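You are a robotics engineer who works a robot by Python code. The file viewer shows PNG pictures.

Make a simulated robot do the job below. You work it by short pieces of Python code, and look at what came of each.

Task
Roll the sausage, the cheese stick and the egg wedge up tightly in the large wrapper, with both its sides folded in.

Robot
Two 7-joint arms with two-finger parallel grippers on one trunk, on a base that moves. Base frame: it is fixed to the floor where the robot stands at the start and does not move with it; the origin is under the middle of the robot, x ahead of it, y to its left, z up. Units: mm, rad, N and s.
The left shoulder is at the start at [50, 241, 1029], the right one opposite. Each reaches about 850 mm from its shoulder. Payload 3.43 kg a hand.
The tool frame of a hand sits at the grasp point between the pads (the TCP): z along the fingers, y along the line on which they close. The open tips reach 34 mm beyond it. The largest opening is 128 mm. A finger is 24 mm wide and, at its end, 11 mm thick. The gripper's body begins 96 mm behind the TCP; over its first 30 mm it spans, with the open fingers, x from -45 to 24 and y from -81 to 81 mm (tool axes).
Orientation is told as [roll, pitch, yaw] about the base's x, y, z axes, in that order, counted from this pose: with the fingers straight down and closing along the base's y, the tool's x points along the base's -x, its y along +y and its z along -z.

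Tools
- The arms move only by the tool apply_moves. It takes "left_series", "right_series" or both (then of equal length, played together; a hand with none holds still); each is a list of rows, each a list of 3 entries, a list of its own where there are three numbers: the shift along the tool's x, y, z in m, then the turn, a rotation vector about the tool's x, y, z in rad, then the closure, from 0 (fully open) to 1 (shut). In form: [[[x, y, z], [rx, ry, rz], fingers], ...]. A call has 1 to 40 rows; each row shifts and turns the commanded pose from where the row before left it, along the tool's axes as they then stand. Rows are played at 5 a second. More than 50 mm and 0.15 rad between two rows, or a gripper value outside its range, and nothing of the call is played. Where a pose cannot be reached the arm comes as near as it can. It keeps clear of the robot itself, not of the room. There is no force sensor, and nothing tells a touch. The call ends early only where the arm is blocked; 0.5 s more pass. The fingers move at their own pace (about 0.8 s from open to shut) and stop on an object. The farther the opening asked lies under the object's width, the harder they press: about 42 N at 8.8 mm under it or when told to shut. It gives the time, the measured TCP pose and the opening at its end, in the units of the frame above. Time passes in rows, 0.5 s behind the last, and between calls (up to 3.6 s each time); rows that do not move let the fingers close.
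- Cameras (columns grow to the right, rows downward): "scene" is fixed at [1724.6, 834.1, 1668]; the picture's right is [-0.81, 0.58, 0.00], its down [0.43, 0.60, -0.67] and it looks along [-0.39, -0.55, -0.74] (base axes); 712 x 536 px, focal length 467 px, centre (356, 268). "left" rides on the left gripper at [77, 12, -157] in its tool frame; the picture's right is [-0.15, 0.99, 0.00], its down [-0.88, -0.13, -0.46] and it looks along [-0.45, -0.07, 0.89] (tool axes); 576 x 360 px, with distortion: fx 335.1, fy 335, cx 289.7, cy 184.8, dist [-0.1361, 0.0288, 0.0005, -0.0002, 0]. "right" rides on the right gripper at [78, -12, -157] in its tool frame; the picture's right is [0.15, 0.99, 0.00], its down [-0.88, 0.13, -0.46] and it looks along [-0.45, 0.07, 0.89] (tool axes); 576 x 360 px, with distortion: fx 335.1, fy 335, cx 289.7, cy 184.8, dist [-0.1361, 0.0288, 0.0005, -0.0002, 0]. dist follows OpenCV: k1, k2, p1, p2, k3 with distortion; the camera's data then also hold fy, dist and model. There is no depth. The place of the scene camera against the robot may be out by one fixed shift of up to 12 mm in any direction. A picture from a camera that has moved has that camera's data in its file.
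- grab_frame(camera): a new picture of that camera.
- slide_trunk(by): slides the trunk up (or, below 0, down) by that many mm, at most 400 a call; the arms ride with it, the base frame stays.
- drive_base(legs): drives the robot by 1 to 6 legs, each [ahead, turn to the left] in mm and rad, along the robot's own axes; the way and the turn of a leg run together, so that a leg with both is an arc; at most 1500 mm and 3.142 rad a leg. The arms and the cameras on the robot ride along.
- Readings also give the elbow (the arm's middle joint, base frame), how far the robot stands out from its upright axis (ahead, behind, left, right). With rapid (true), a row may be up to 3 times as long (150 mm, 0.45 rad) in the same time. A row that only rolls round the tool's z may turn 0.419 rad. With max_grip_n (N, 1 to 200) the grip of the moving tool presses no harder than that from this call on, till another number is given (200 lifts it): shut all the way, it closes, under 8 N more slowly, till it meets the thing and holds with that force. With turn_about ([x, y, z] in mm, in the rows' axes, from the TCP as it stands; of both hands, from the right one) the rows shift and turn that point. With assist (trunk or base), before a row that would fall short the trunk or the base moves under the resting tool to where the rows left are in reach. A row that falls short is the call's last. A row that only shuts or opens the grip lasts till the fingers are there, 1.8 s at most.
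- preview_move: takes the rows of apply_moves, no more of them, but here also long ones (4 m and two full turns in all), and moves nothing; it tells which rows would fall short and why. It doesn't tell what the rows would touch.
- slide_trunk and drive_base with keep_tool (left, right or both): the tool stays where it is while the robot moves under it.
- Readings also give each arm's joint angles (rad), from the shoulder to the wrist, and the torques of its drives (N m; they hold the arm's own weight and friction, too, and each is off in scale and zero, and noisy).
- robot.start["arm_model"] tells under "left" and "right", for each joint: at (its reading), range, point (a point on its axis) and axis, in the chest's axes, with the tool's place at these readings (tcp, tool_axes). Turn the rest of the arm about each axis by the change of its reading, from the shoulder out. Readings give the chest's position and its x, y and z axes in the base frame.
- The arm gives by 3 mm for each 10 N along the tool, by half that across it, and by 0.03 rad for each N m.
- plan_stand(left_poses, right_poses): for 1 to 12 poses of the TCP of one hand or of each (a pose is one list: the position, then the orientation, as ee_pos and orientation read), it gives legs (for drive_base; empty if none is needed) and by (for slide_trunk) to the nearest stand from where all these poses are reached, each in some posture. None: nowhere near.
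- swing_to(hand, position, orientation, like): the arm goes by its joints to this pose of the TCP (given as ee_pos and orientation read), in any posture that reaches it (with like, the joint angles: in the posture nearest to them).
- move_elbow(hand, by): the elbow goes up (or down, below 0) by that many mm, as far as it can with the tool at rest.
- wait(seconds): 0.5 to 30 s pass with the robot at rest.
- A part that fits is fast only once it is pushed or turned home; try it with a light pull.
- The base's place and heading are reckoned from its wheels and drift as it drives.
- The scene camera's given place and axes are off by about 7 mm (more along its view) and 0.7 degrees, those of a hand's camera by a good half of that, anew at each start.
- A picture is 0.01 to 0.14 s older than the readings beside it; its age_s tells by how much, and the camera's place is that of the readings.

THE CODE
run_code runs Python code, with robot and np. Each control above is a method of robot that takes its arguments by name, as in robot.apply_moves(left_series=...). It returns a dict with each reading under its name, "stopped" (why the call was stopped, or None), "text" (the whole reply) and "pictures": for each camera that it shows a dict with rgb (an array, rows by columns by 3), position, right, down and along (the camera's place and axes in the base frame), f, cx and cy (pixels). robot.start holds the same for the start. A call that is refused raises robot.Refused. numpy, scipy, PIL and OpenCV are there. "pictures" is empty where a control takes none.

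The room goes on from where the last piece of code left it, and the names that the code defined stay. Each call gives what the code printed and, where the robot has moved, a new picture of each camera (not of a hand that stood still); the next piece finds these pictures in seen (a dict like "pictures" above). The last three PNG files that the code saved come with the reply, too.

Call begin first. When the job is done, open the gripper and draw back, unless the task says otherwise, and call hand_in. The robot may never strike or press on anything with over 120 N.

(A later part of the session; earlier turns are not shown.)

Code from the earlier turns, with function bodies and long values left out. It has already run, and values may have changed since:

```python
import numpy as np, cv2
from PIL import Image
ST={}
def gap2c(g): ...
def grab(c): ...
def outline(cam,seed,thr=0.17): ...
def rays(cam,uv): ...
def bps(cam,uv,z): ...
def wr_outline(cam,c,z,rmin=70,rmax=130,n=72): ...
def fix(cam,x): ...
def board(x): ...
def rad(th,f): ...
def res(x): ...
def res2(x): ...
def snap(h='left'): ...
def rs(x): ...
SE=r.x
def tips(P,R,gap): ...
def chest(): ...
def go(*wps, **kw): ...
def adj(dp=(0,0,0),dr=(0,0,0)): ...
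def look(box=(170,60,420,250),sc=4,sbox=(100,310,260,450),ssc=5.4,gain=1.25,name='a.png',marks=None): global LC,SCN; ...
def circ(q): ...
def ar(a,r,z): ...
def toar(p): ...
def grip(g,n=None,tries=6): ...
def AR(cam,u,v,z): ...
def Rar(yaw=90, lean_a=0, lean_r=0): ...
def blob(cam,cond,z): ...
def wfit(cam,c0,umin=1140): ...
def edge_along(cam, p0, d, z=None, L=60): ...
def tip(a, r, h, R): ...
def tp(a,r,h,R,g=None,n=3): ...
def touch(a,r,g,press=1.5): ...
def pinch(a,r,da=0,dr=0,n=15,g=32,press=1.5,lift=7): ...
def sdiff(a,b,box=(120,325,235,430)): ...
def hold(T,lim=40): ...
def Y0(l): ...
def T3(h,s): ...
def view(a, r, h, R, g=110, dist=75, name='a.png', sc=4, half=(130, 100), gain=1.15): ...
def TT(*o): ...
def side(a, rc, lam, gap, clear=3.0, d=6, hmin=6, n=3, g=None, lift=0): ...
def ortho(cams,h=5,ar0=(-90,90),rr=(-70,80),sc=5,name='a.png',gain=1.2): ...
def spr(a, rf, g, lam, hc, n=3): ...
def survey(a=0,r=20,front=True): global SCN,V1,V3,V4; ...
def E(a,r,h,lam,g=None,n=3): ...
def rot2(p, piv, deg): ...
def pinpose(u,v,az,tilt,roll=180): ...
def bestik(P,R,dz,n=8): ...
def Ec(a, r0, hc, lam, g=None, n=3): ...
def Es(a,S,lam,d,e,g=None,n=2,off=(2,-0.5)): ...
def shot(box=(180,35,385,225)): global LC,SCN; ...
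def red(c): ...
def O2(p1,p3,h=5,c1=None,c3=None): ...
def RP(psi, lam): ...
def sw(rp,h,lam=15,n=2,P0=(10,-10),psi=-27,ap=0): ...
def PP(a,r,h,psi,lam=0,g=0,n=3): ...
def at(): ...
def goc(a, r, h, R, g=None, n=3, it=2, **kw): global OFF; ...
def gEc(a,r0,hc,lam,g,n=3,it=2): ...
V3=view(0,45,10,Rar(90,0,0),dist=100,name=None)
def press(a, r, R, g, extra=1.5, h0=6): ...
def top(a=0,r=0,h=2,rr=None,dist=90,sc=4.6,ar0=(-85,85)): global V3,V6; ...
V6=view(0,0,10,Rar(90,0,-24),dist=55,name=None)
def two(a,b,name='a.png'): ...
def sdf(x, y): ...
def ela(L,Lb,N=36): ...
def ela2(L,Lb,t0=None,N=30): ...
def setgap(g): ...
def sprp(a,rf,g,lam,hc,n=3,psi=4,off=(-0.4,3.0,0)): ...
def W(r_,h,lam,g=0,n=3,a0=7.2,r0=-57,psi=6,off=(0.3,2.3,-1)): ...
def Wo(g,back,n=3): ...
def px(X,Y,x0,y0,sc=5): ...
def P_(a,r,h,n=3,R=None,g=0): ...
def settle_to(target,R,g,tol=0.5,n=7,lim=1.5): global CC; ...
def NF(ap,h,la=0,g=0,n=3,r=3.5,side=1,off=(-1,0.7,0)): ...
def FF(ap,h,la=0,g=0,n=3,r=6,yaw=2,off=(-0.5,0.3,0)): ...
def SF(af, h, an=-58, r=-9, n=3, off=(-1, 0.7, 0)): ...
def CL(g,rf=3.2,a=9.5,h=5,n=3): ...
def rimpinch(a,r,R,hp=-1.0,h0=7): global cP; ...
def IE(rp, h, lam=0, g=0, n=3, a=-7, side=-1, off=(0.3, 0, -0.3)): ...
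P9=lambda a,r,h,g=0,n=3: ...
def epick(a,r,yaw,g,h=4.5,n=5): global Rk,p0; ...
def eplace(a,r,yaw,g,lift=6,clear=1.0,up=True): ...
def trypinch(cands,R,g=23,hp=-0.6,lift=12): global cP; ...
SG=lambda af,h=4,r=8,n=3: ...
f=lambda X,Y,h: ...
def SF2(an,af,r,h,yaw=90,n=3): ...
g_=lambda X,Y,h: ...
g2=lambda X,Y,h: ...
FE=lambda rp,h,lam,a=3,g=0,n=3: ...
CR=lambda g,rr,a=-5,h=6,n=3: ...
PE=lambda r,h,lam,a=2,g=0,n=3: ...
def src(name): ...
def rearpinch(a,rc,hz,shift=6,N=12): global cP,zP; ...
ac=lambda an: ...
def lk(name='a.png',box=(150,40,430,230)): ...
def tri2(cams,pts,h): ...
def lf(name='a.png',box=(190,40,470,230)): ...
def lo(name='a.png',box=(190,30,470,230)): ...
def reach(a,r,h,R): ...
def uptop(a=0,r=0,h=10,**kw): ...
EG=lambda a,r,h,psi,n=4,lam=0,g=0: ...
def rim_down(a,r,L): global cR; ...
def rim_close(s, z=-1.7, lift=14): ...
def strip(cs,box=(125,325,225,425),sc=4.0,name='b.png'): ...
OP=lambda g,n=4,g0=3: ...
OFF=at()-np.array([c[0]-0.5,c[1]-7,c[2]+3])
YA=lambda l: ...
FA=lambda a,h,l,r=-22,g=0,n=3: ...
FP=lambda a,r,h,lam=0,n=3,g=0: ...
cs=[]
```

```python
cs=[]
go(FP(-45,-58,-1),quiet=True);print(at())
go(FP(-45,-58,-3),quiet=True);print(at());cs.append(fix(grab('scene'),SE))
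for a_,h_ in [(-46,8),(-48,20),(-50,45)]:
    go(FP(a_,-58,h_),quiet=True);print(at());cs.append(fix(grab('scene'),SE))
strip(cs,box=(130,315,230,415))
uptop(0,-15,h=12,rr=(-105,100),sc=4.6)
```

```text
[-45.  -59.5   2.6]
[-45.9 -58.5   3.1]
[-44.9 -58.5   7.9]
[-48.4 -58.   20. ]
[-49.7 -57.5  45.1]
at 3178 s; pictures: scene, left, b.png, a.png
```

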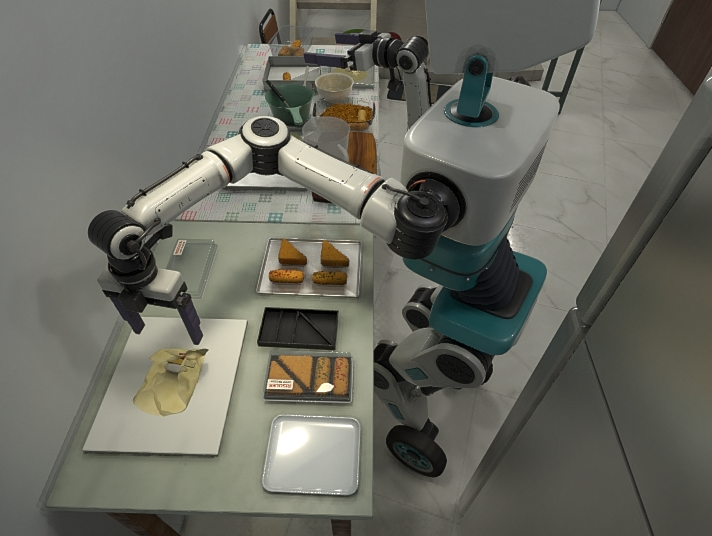

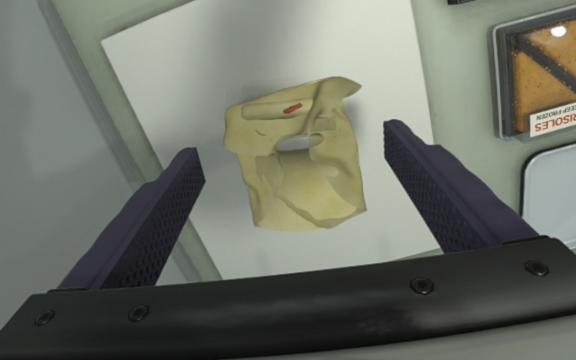

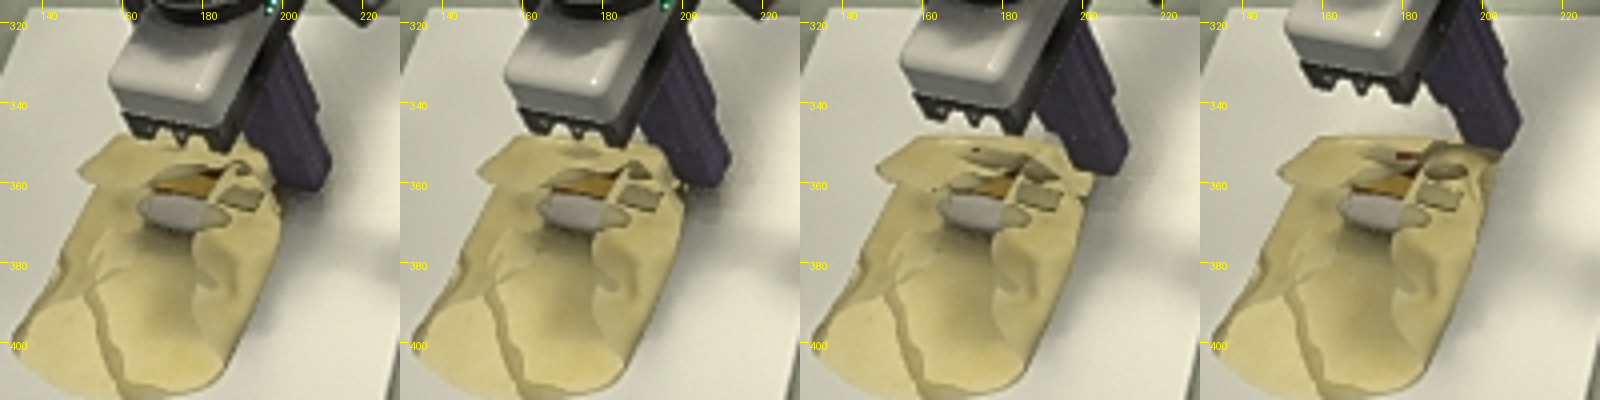

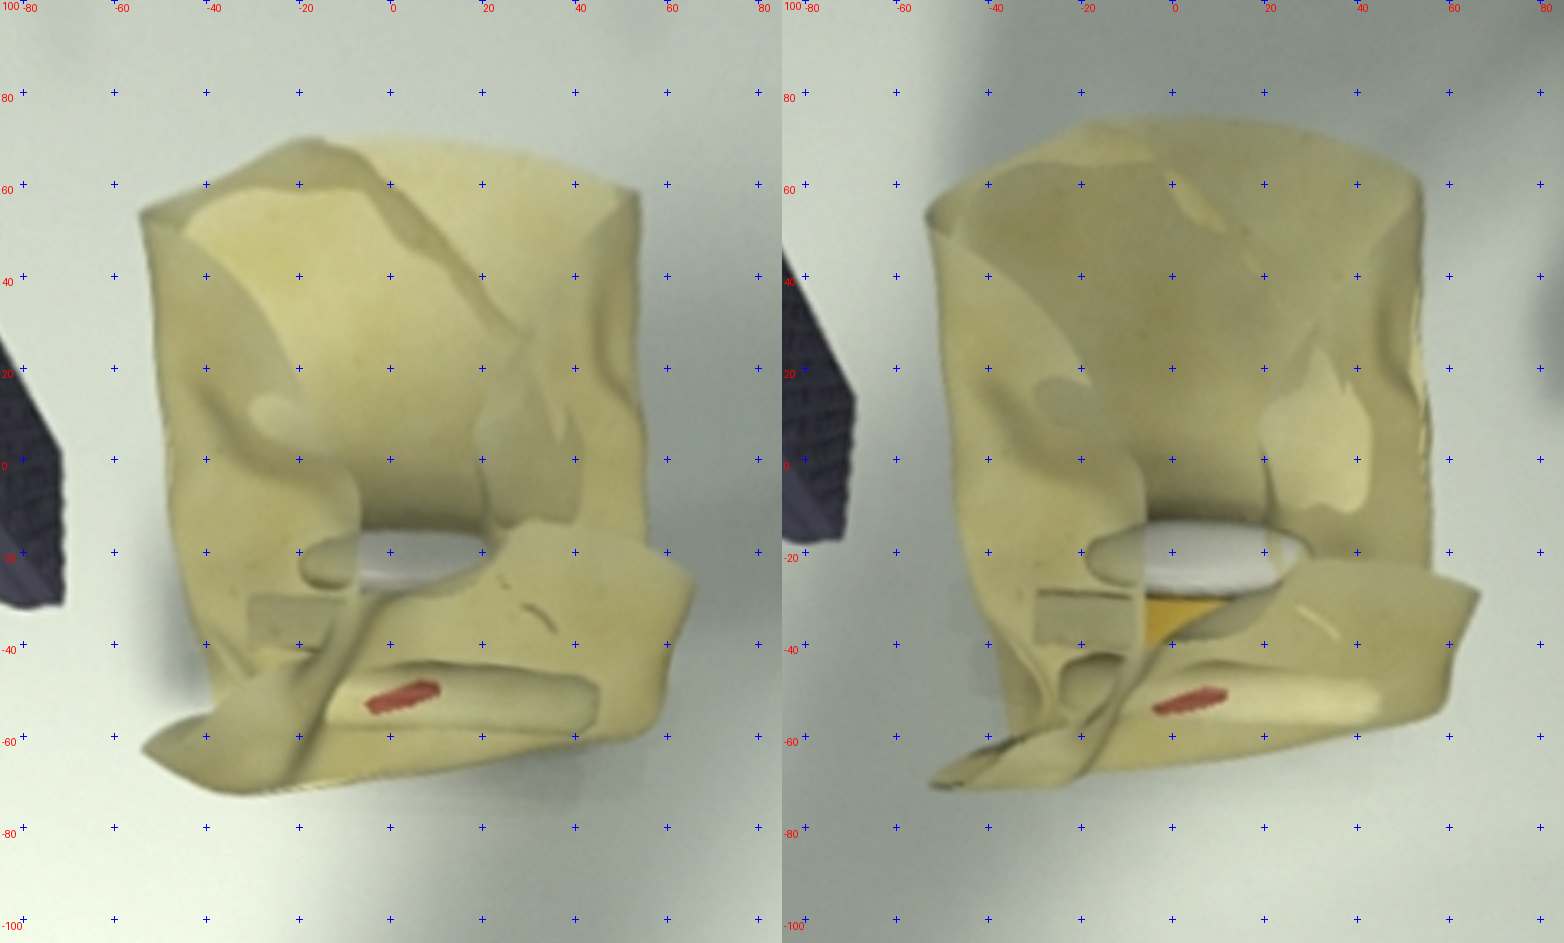

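```python
c1=view(-10,-55,15,Rar(90,0,28),dist=60,name='b.png',sc=4.5,half=(130,90))
go(tp(-30,-45,95,Rar(45,0,0),100,5),quiet=True,astep=0.14)
c2=view(-25,-50,15,Rar(0,35,0),dist=55,name='a.png',sc=4.5,half=(130,100))
print(ST['left_elbow'])
```

```text
!! ['left hand out of reach, approached as far as the arm can: row 6 (row 6: joint 1 at its end (1 is at the shoulder); short by 11.0 mm and 0.122 rad)'] None
[1493.4, 425.1, 1357.1]
at 3185 s; pictures: scene, left, b.png, a.png
```

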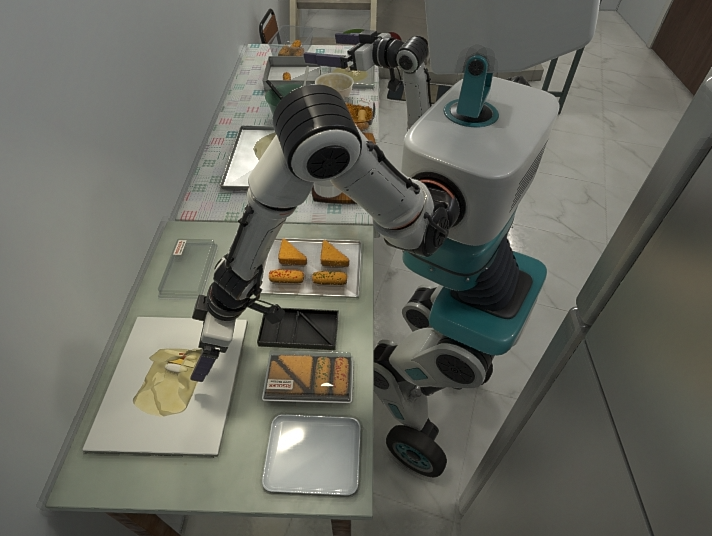

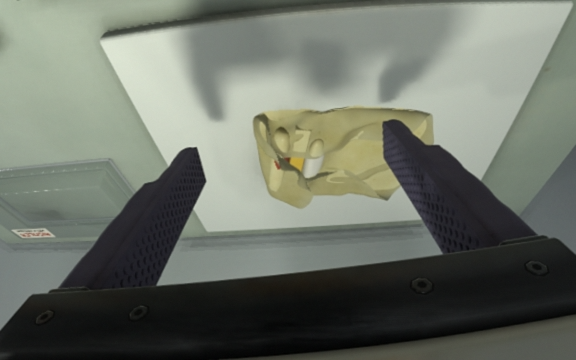

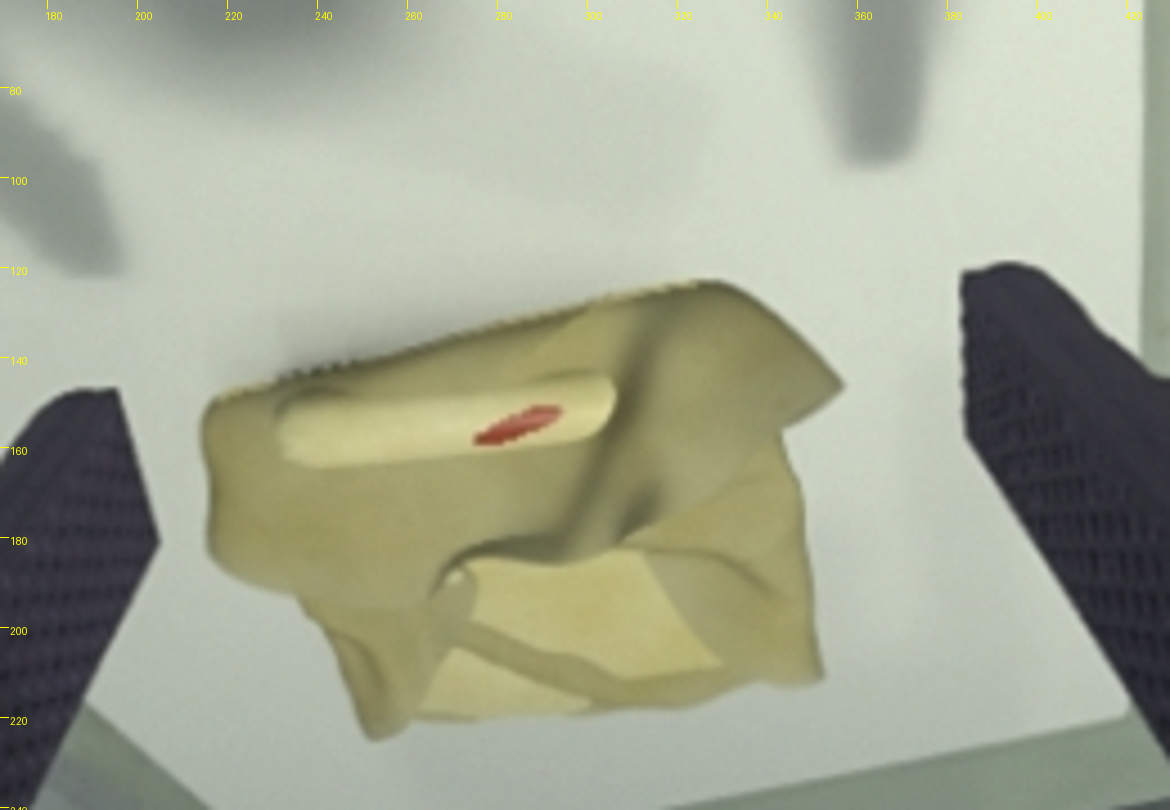

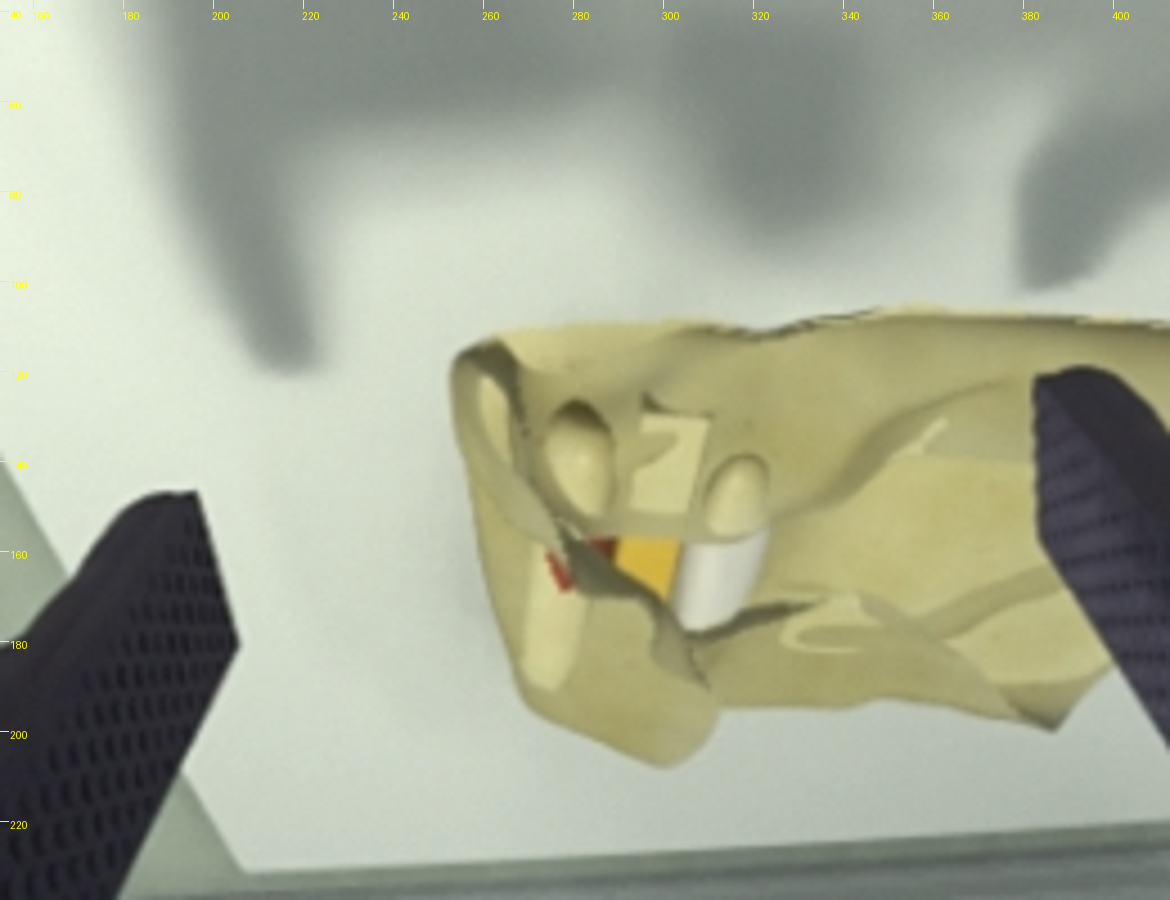

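```python
go(tp(-36,-62,85,Y0(0),30,6),quiet=True,max_grip_n=200,astep=0.12)
print(at(),ST['left_elbow'],np.round(ST['left_joint_angles'],2) if 'left_joint_angles' in ST else [k for k in ST if 'joint' in k])
setgap(26)
goc(-36,-62,48,Y0(0),26,n=4,it=2)
look(box=(200,60,450,270))
```

```text
[-36.3 -63.7  85. ] [1425.6, 209.8, 1305.0] ['left_joint angles', 'left_joint torques', 'right_joint angles', 'right_joint torques', "left joints allow a turn about the tool's z of", "right joints allow a turn about the tool's z of"]
gap set 26.6
at [-33.8 -62.3  48.5] off [ 1.1 -1.1 -0.6] gap 26.6
at 3189 s; pictures: scene, left, a.png
```

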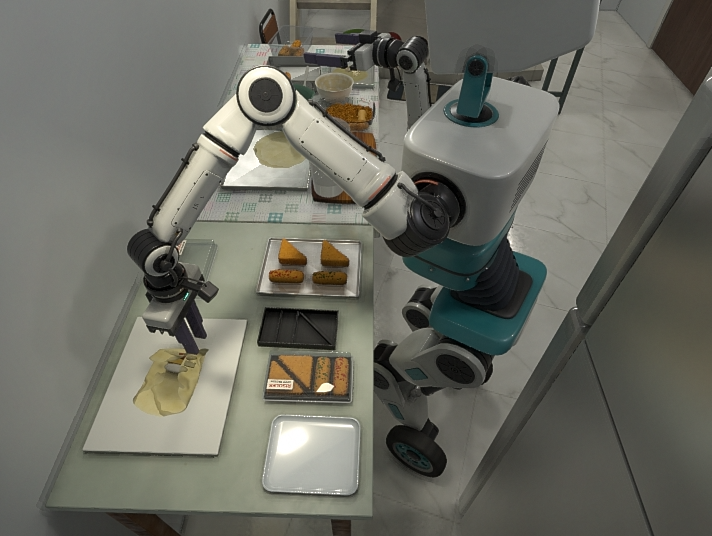

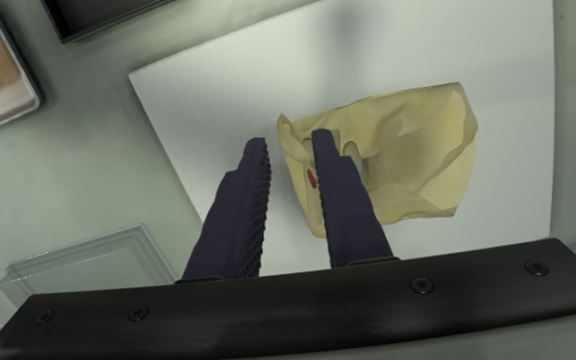

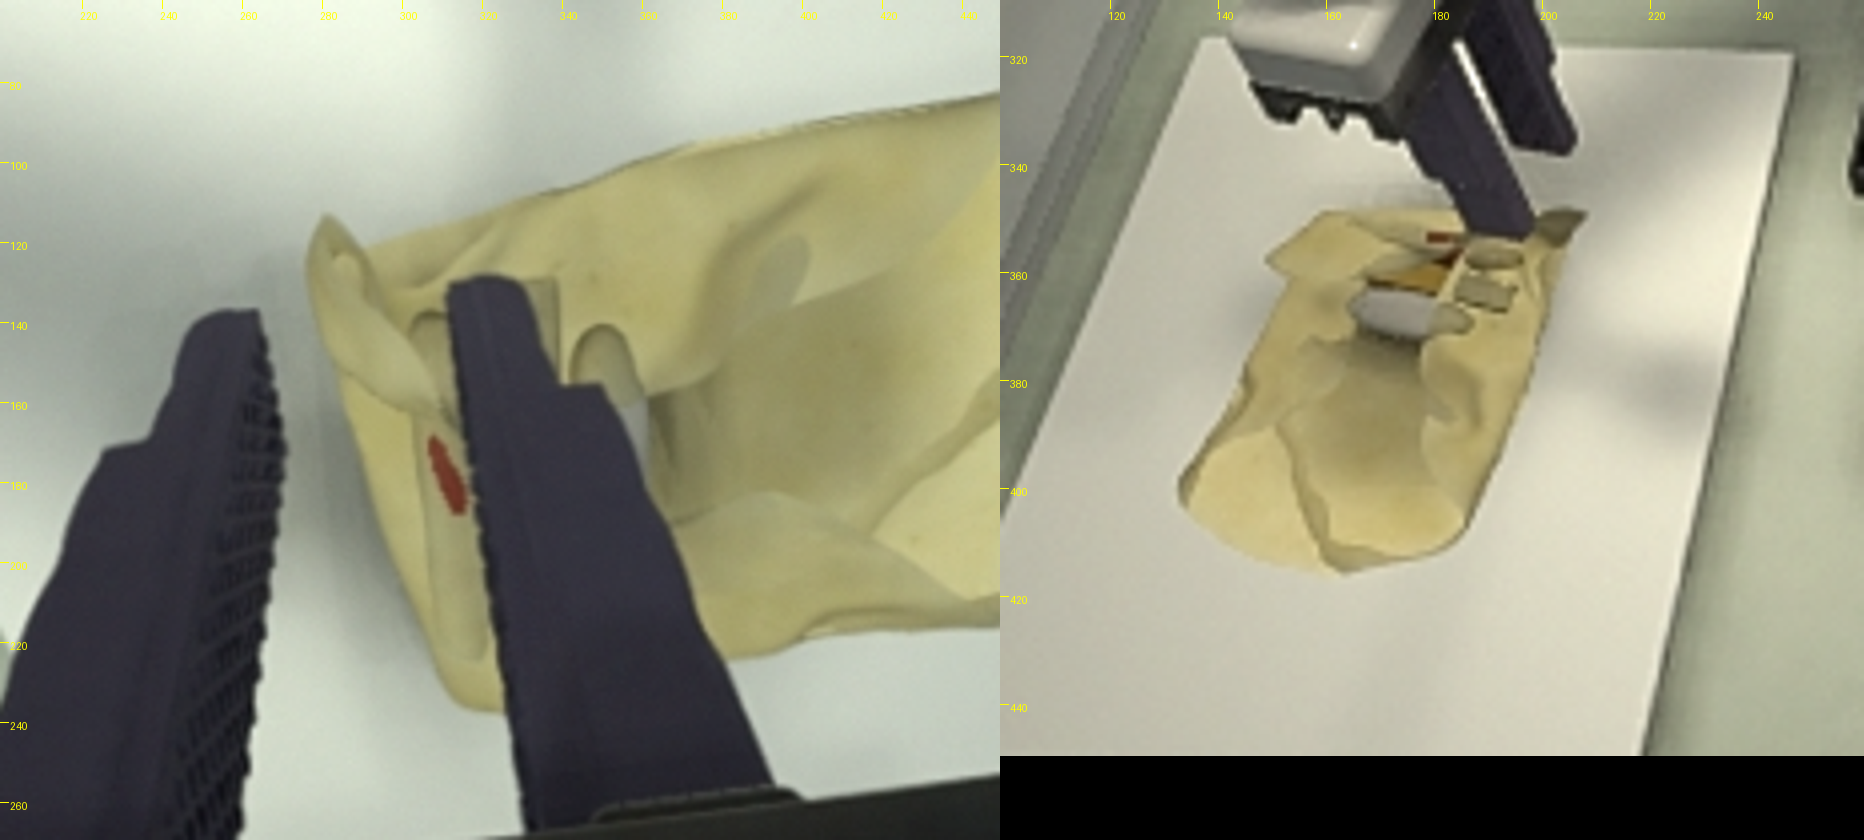

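```python
goc(-38,-63,34,Y0(0),26,n=4,it=2)
goc(-38,-63,22,Y0(0),26,n=4,it=2)
look(box=(200,60,450,270))
```

```text
at [-37.1 -63.7  34.8] off [ 0.4 -1.2  0.2] gap 26.6
at [-38.3 -62.7  21.8] off [-0.8 -0.7 -1.1] gap 26.6
at 3193 s; pictures: scene, left, a.png
```

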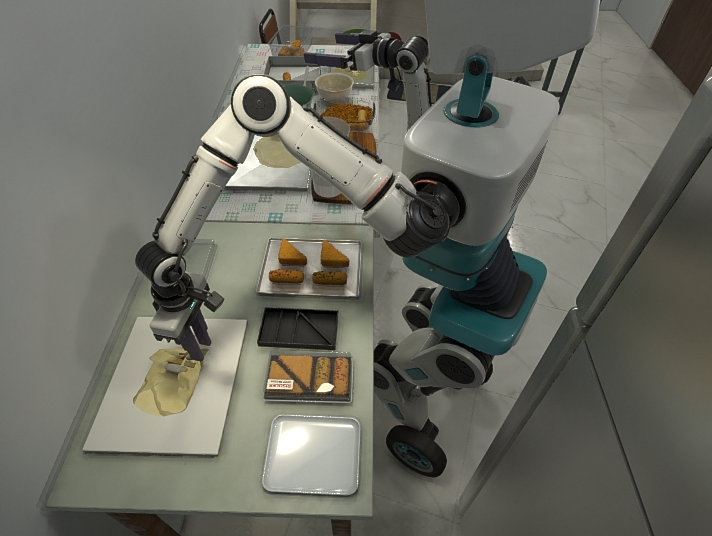

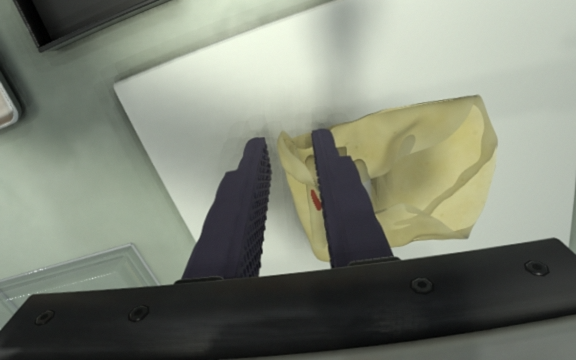

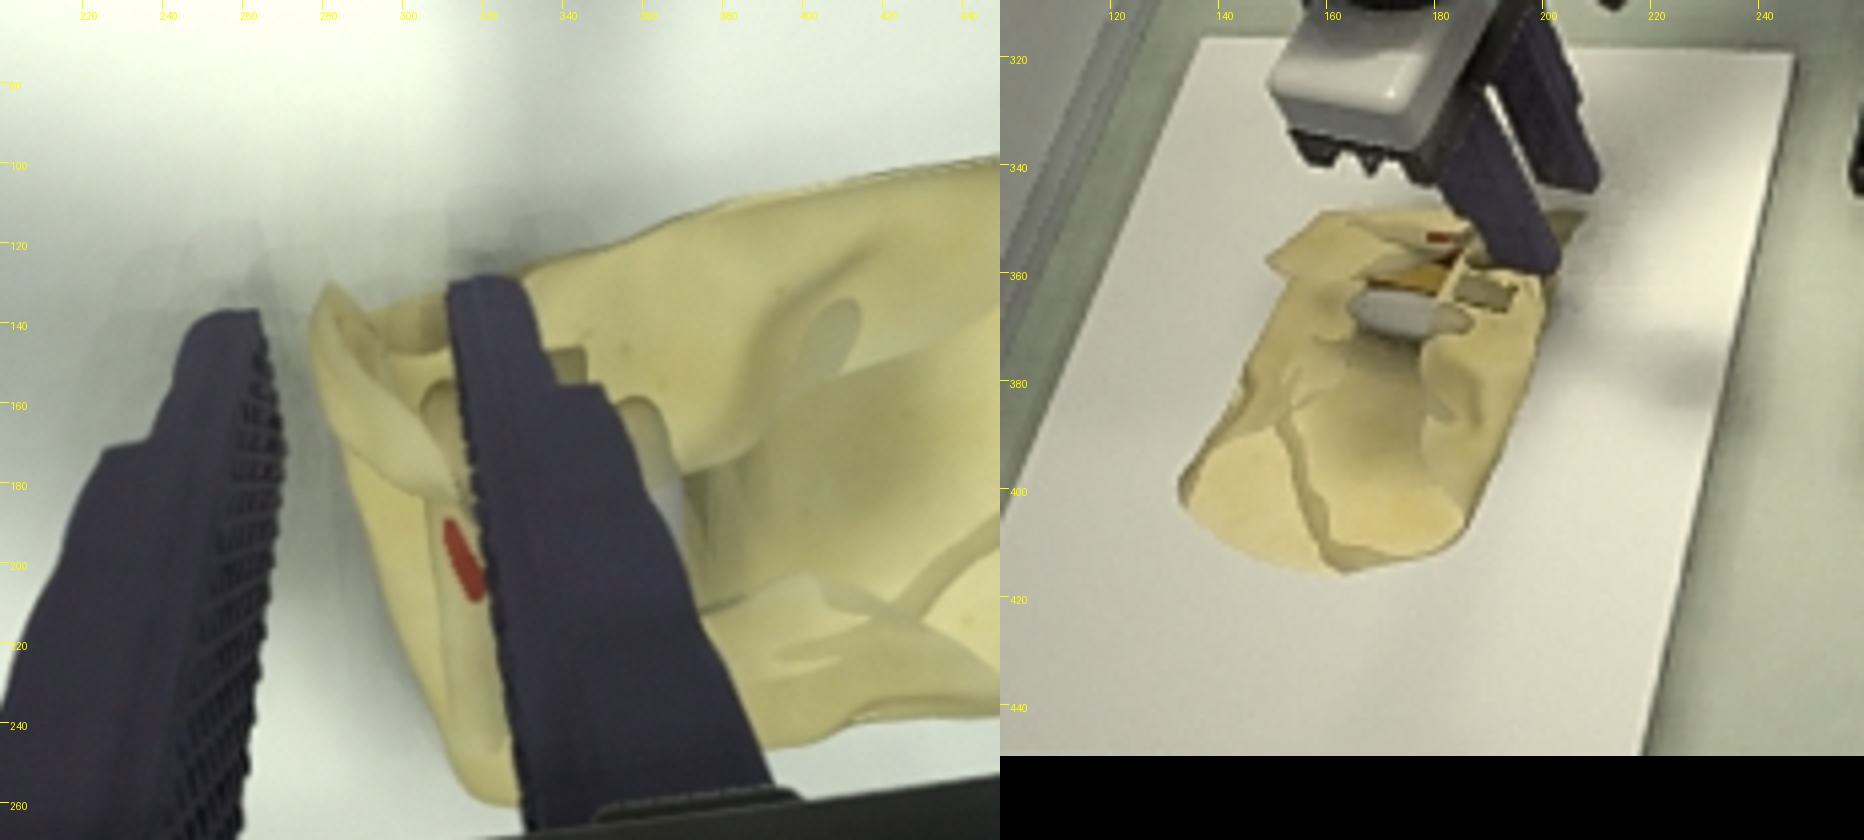

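```python
cs=[]
go(FP(-38,-63,22,g=10),FP(-38,-63,22,g=0),FP(-38,-63,22,g=0),quiet=True,max_grip_n=8);grip(0,8);print(at());cs.append(fix(grab('scene'),SE))
for a_,r_,h_,l_ in [(-38,-57,25,-12),(-38,-50,25,-25),(-38,-44,23,-35)]:
    go(FP(a_,r_,h_,l_,4),quiet=True);print(at(),ST['left_finger_gap']);cs.append(fix(grab('scene'),SE))
strip(cs,box=(130,320,230,420))
look(box=(200,60,450,270))
```

```text
gap 2.5
[-36.8 -62.9  23. ]
[-37.8 -57.1  25.5] 2.5
[-38.4 -51.1  27.1] 2.5
[-37.9 -44.1  24.7] 2.5
at 3201 s; pictures: scene, left, b.png, a.png
```

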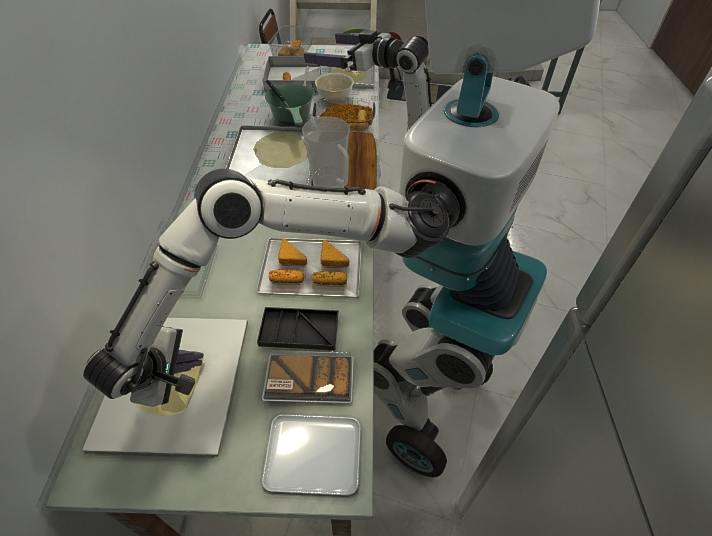

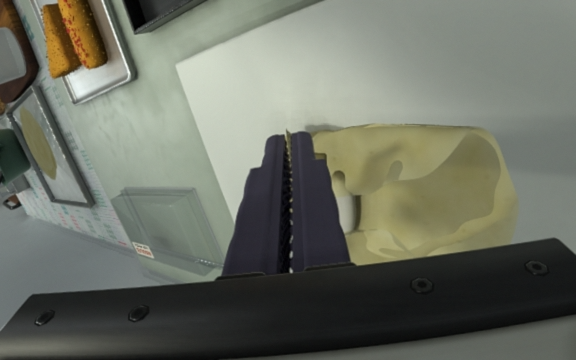

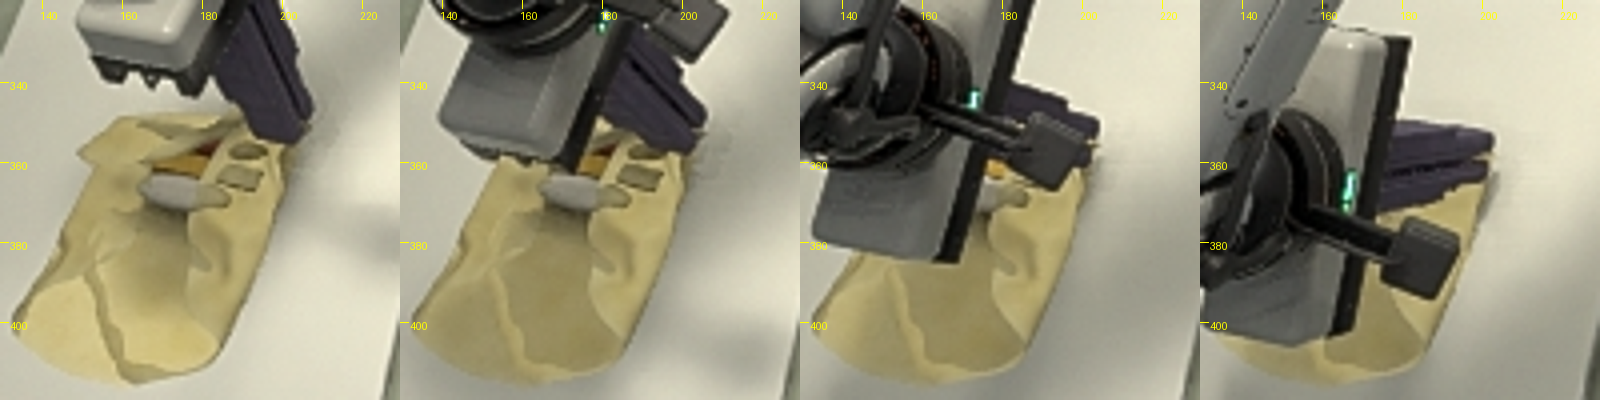

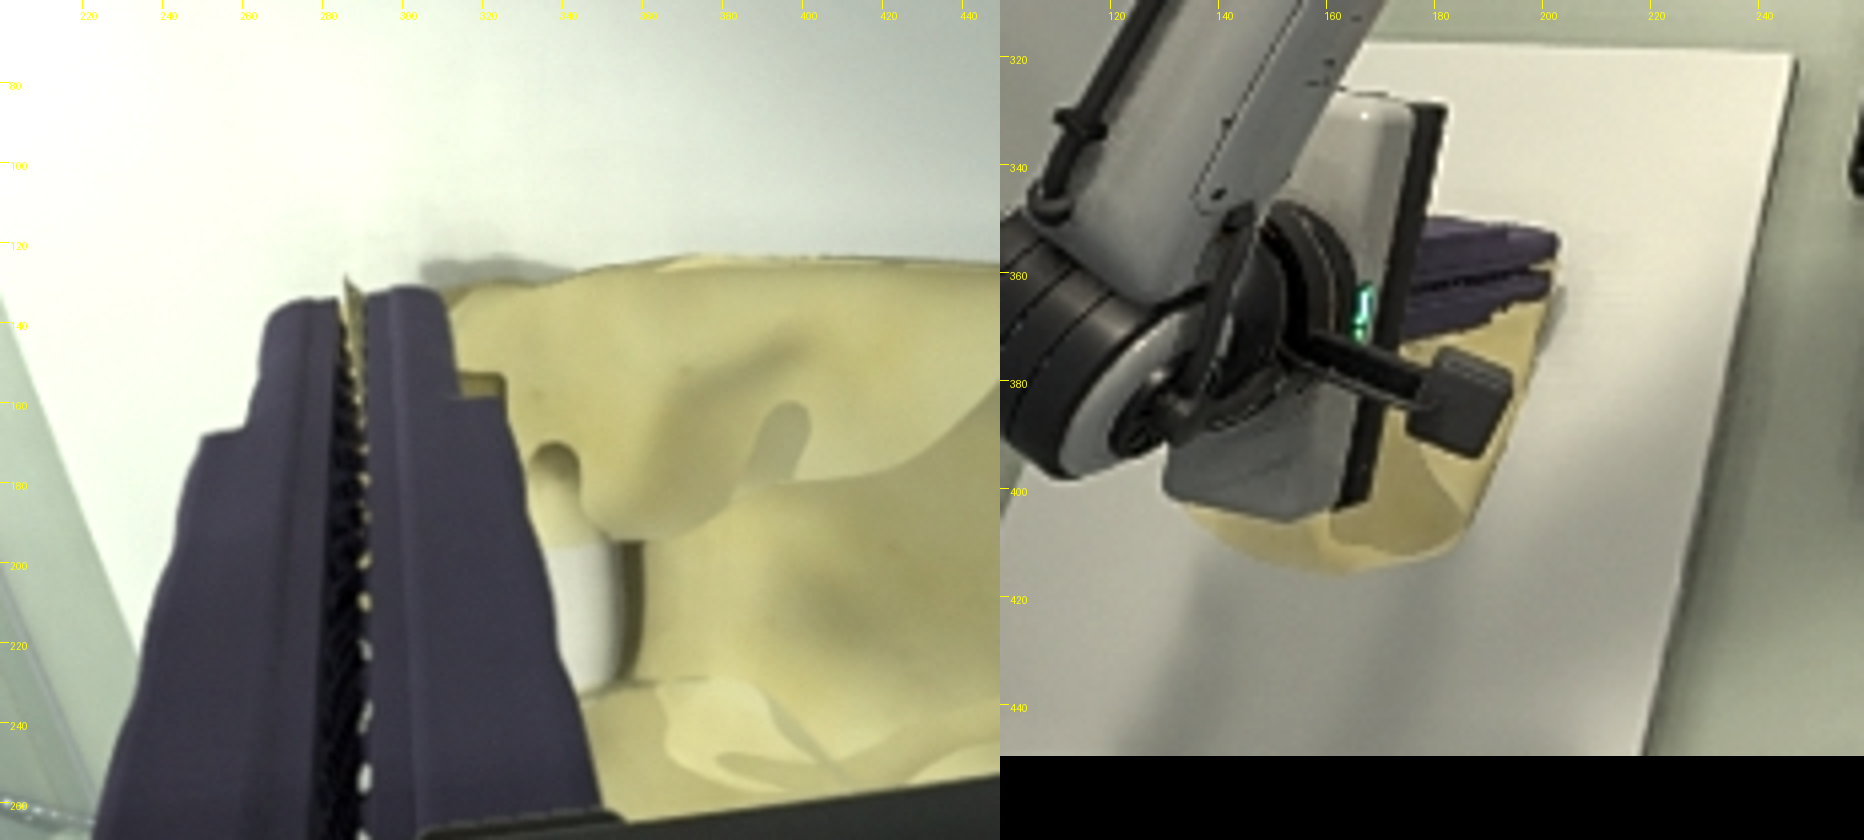

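```python
cs=[]
for a_,r_,h_,l_ in [(-38,-38,20,-33),(-38,-36,17,-18),(-38,-35,15,-3)]:
    go(FP(a_,r_,h_,l_,4),quiet=True);print(at(),ST['left_finger_gap']);cs.append(fix(grab('scene'),SE))
strip(cs,box=(130,320,230,420))
look(box=(200,60,450,270))
```

```text
[-39.  -38.7  20.3] 2.5
[-38.7 -36.7  18.8] 2.5
[-36.6 -35.7  15.8] 2.5
at 3206 s; pictures: scene, left, b.png, a.png
```

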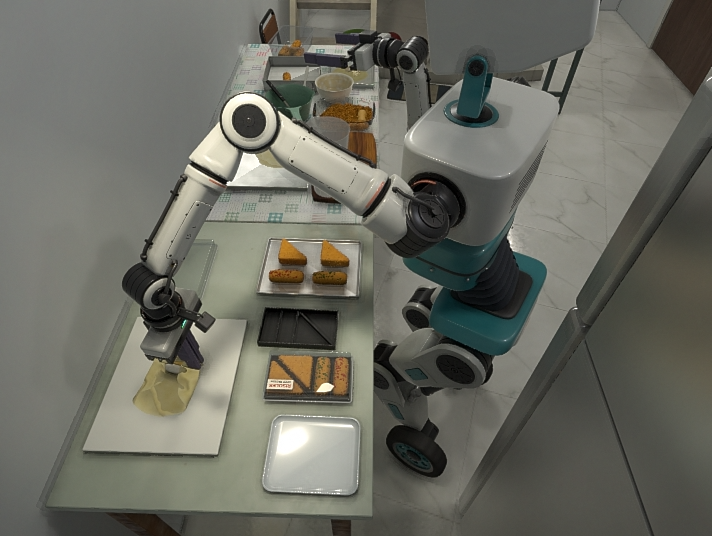

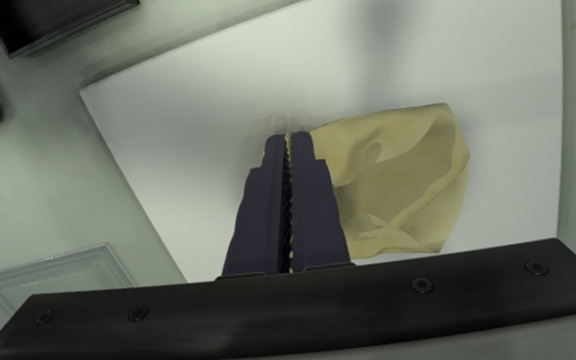

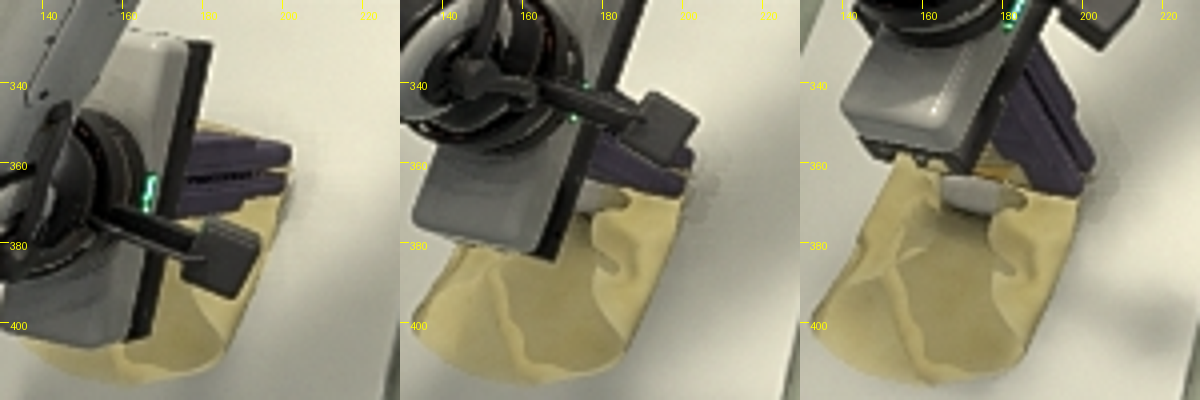

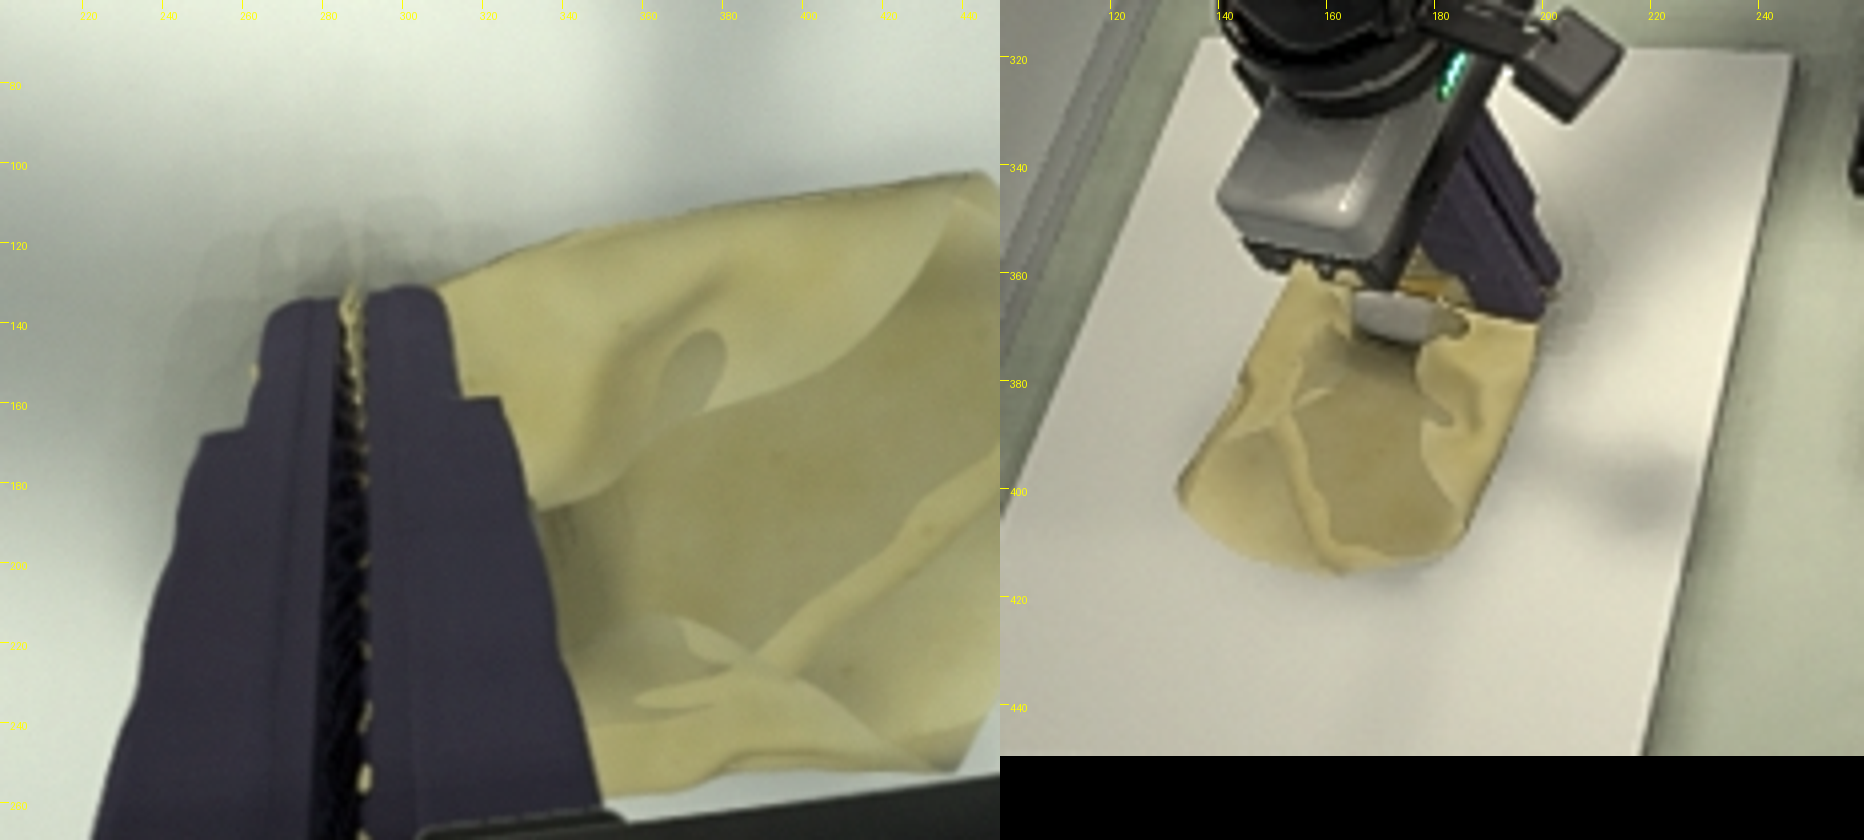

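```python
cs=[]
go(FP(-39,-32,14.5,-3,3),quiet=True);print(at());cs.append(fix(grab('scene'),SE))
go(FP(-39,-27,15,-2,3,g=12),FP(-39,-21,15,0,3,g=24),FP(-39,-21,15,0,2,g=24),quiet=True,max_grip_n=200);print(at(),ST['left_finger_gap']);cs.append(fix(grab('scene'),SE))
go(FP(-39,-12,15,0,4,g=24),quiet=True);cs.append(fix(grab('scene'),SE))
go(FP(-39,-12,24,0,6,g=24),FP(-39,-12,45,0,5,g=24),quiet=True);cs.append(fix(grab('scene'),SE))
strip(cs,box=(130,320,230,420))
uptop(0,-15,h=12,rr=(-105,100),sc=4.6)
```

```text
[-38.  -32.4  16. ]
[-37.7 -22.   15.7] 24.4
at 3218 s; pictures: scene, left, b.png, a.png
```

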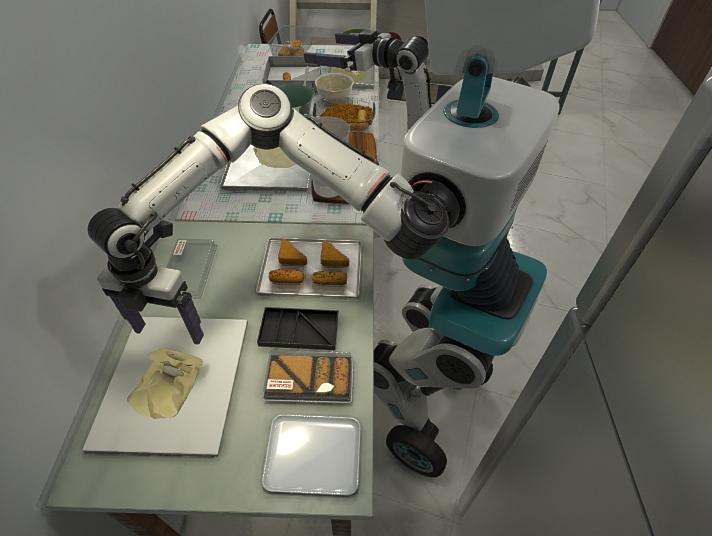

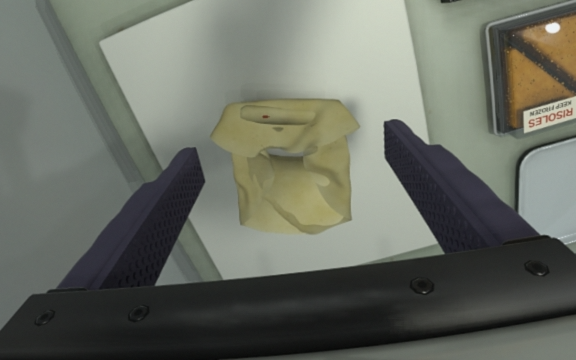

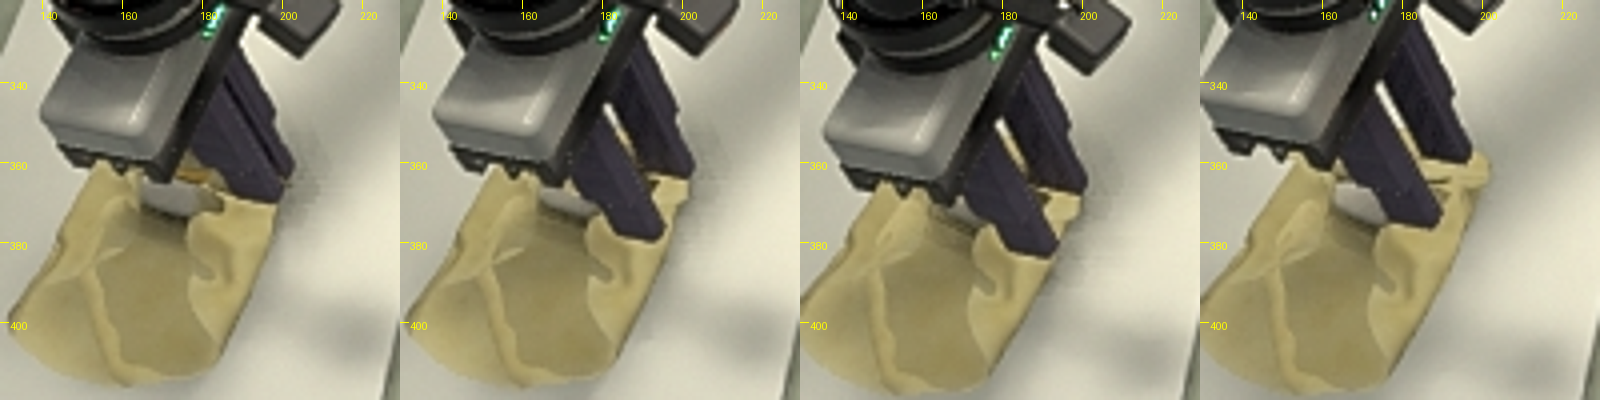

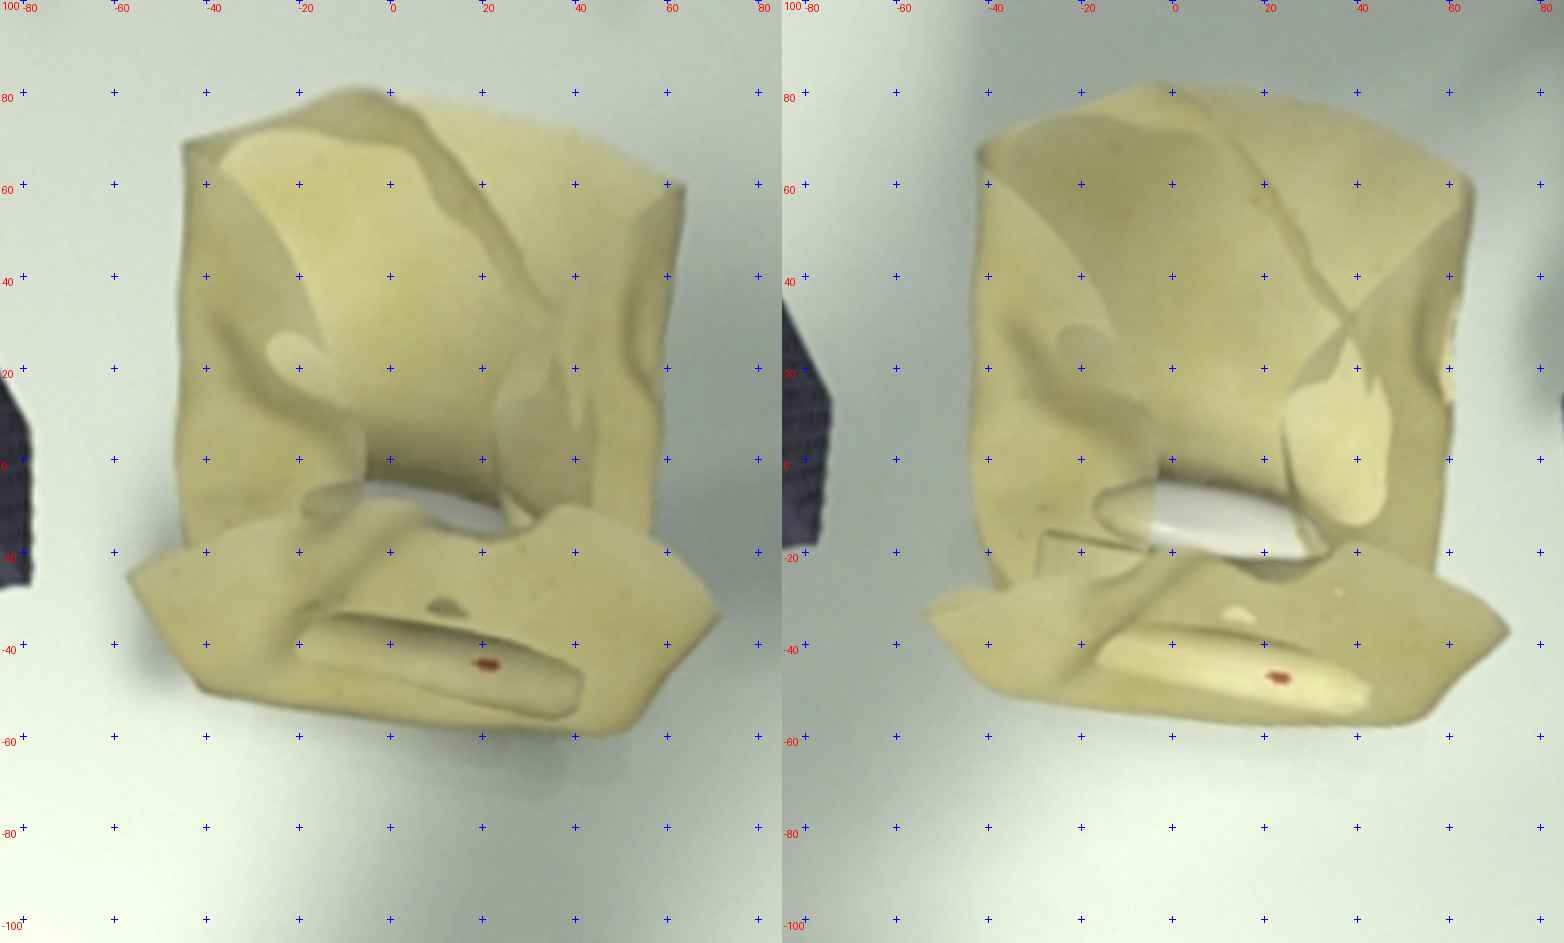

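```python
ortho([V3,V6],h=1,rr=(30,100),ar0=(-70,85),sc=6,name='b.png')
ims=[]
for hh in (8,20,27):
    ortho([V3,V6],h=hh,rr=(-65,10),ar0=(-70,85),sc=4.6,name='t.png');ims.append(Image.open('t.png').copy())
I=Image.new('RGB',(ims[0].width,ims[0].height*3))
for i,m in enumerate(ims): I.paste(m,(0,i*m.height))
I.save('a.png')
c2=view(-10,-25,15,Rar(-8,28,0),dist=65,name='t.png',sc=4.5,half=(130,100))
```

```text
at 3221 s; pictures: scene, left, b.png, a.png, t.png
```

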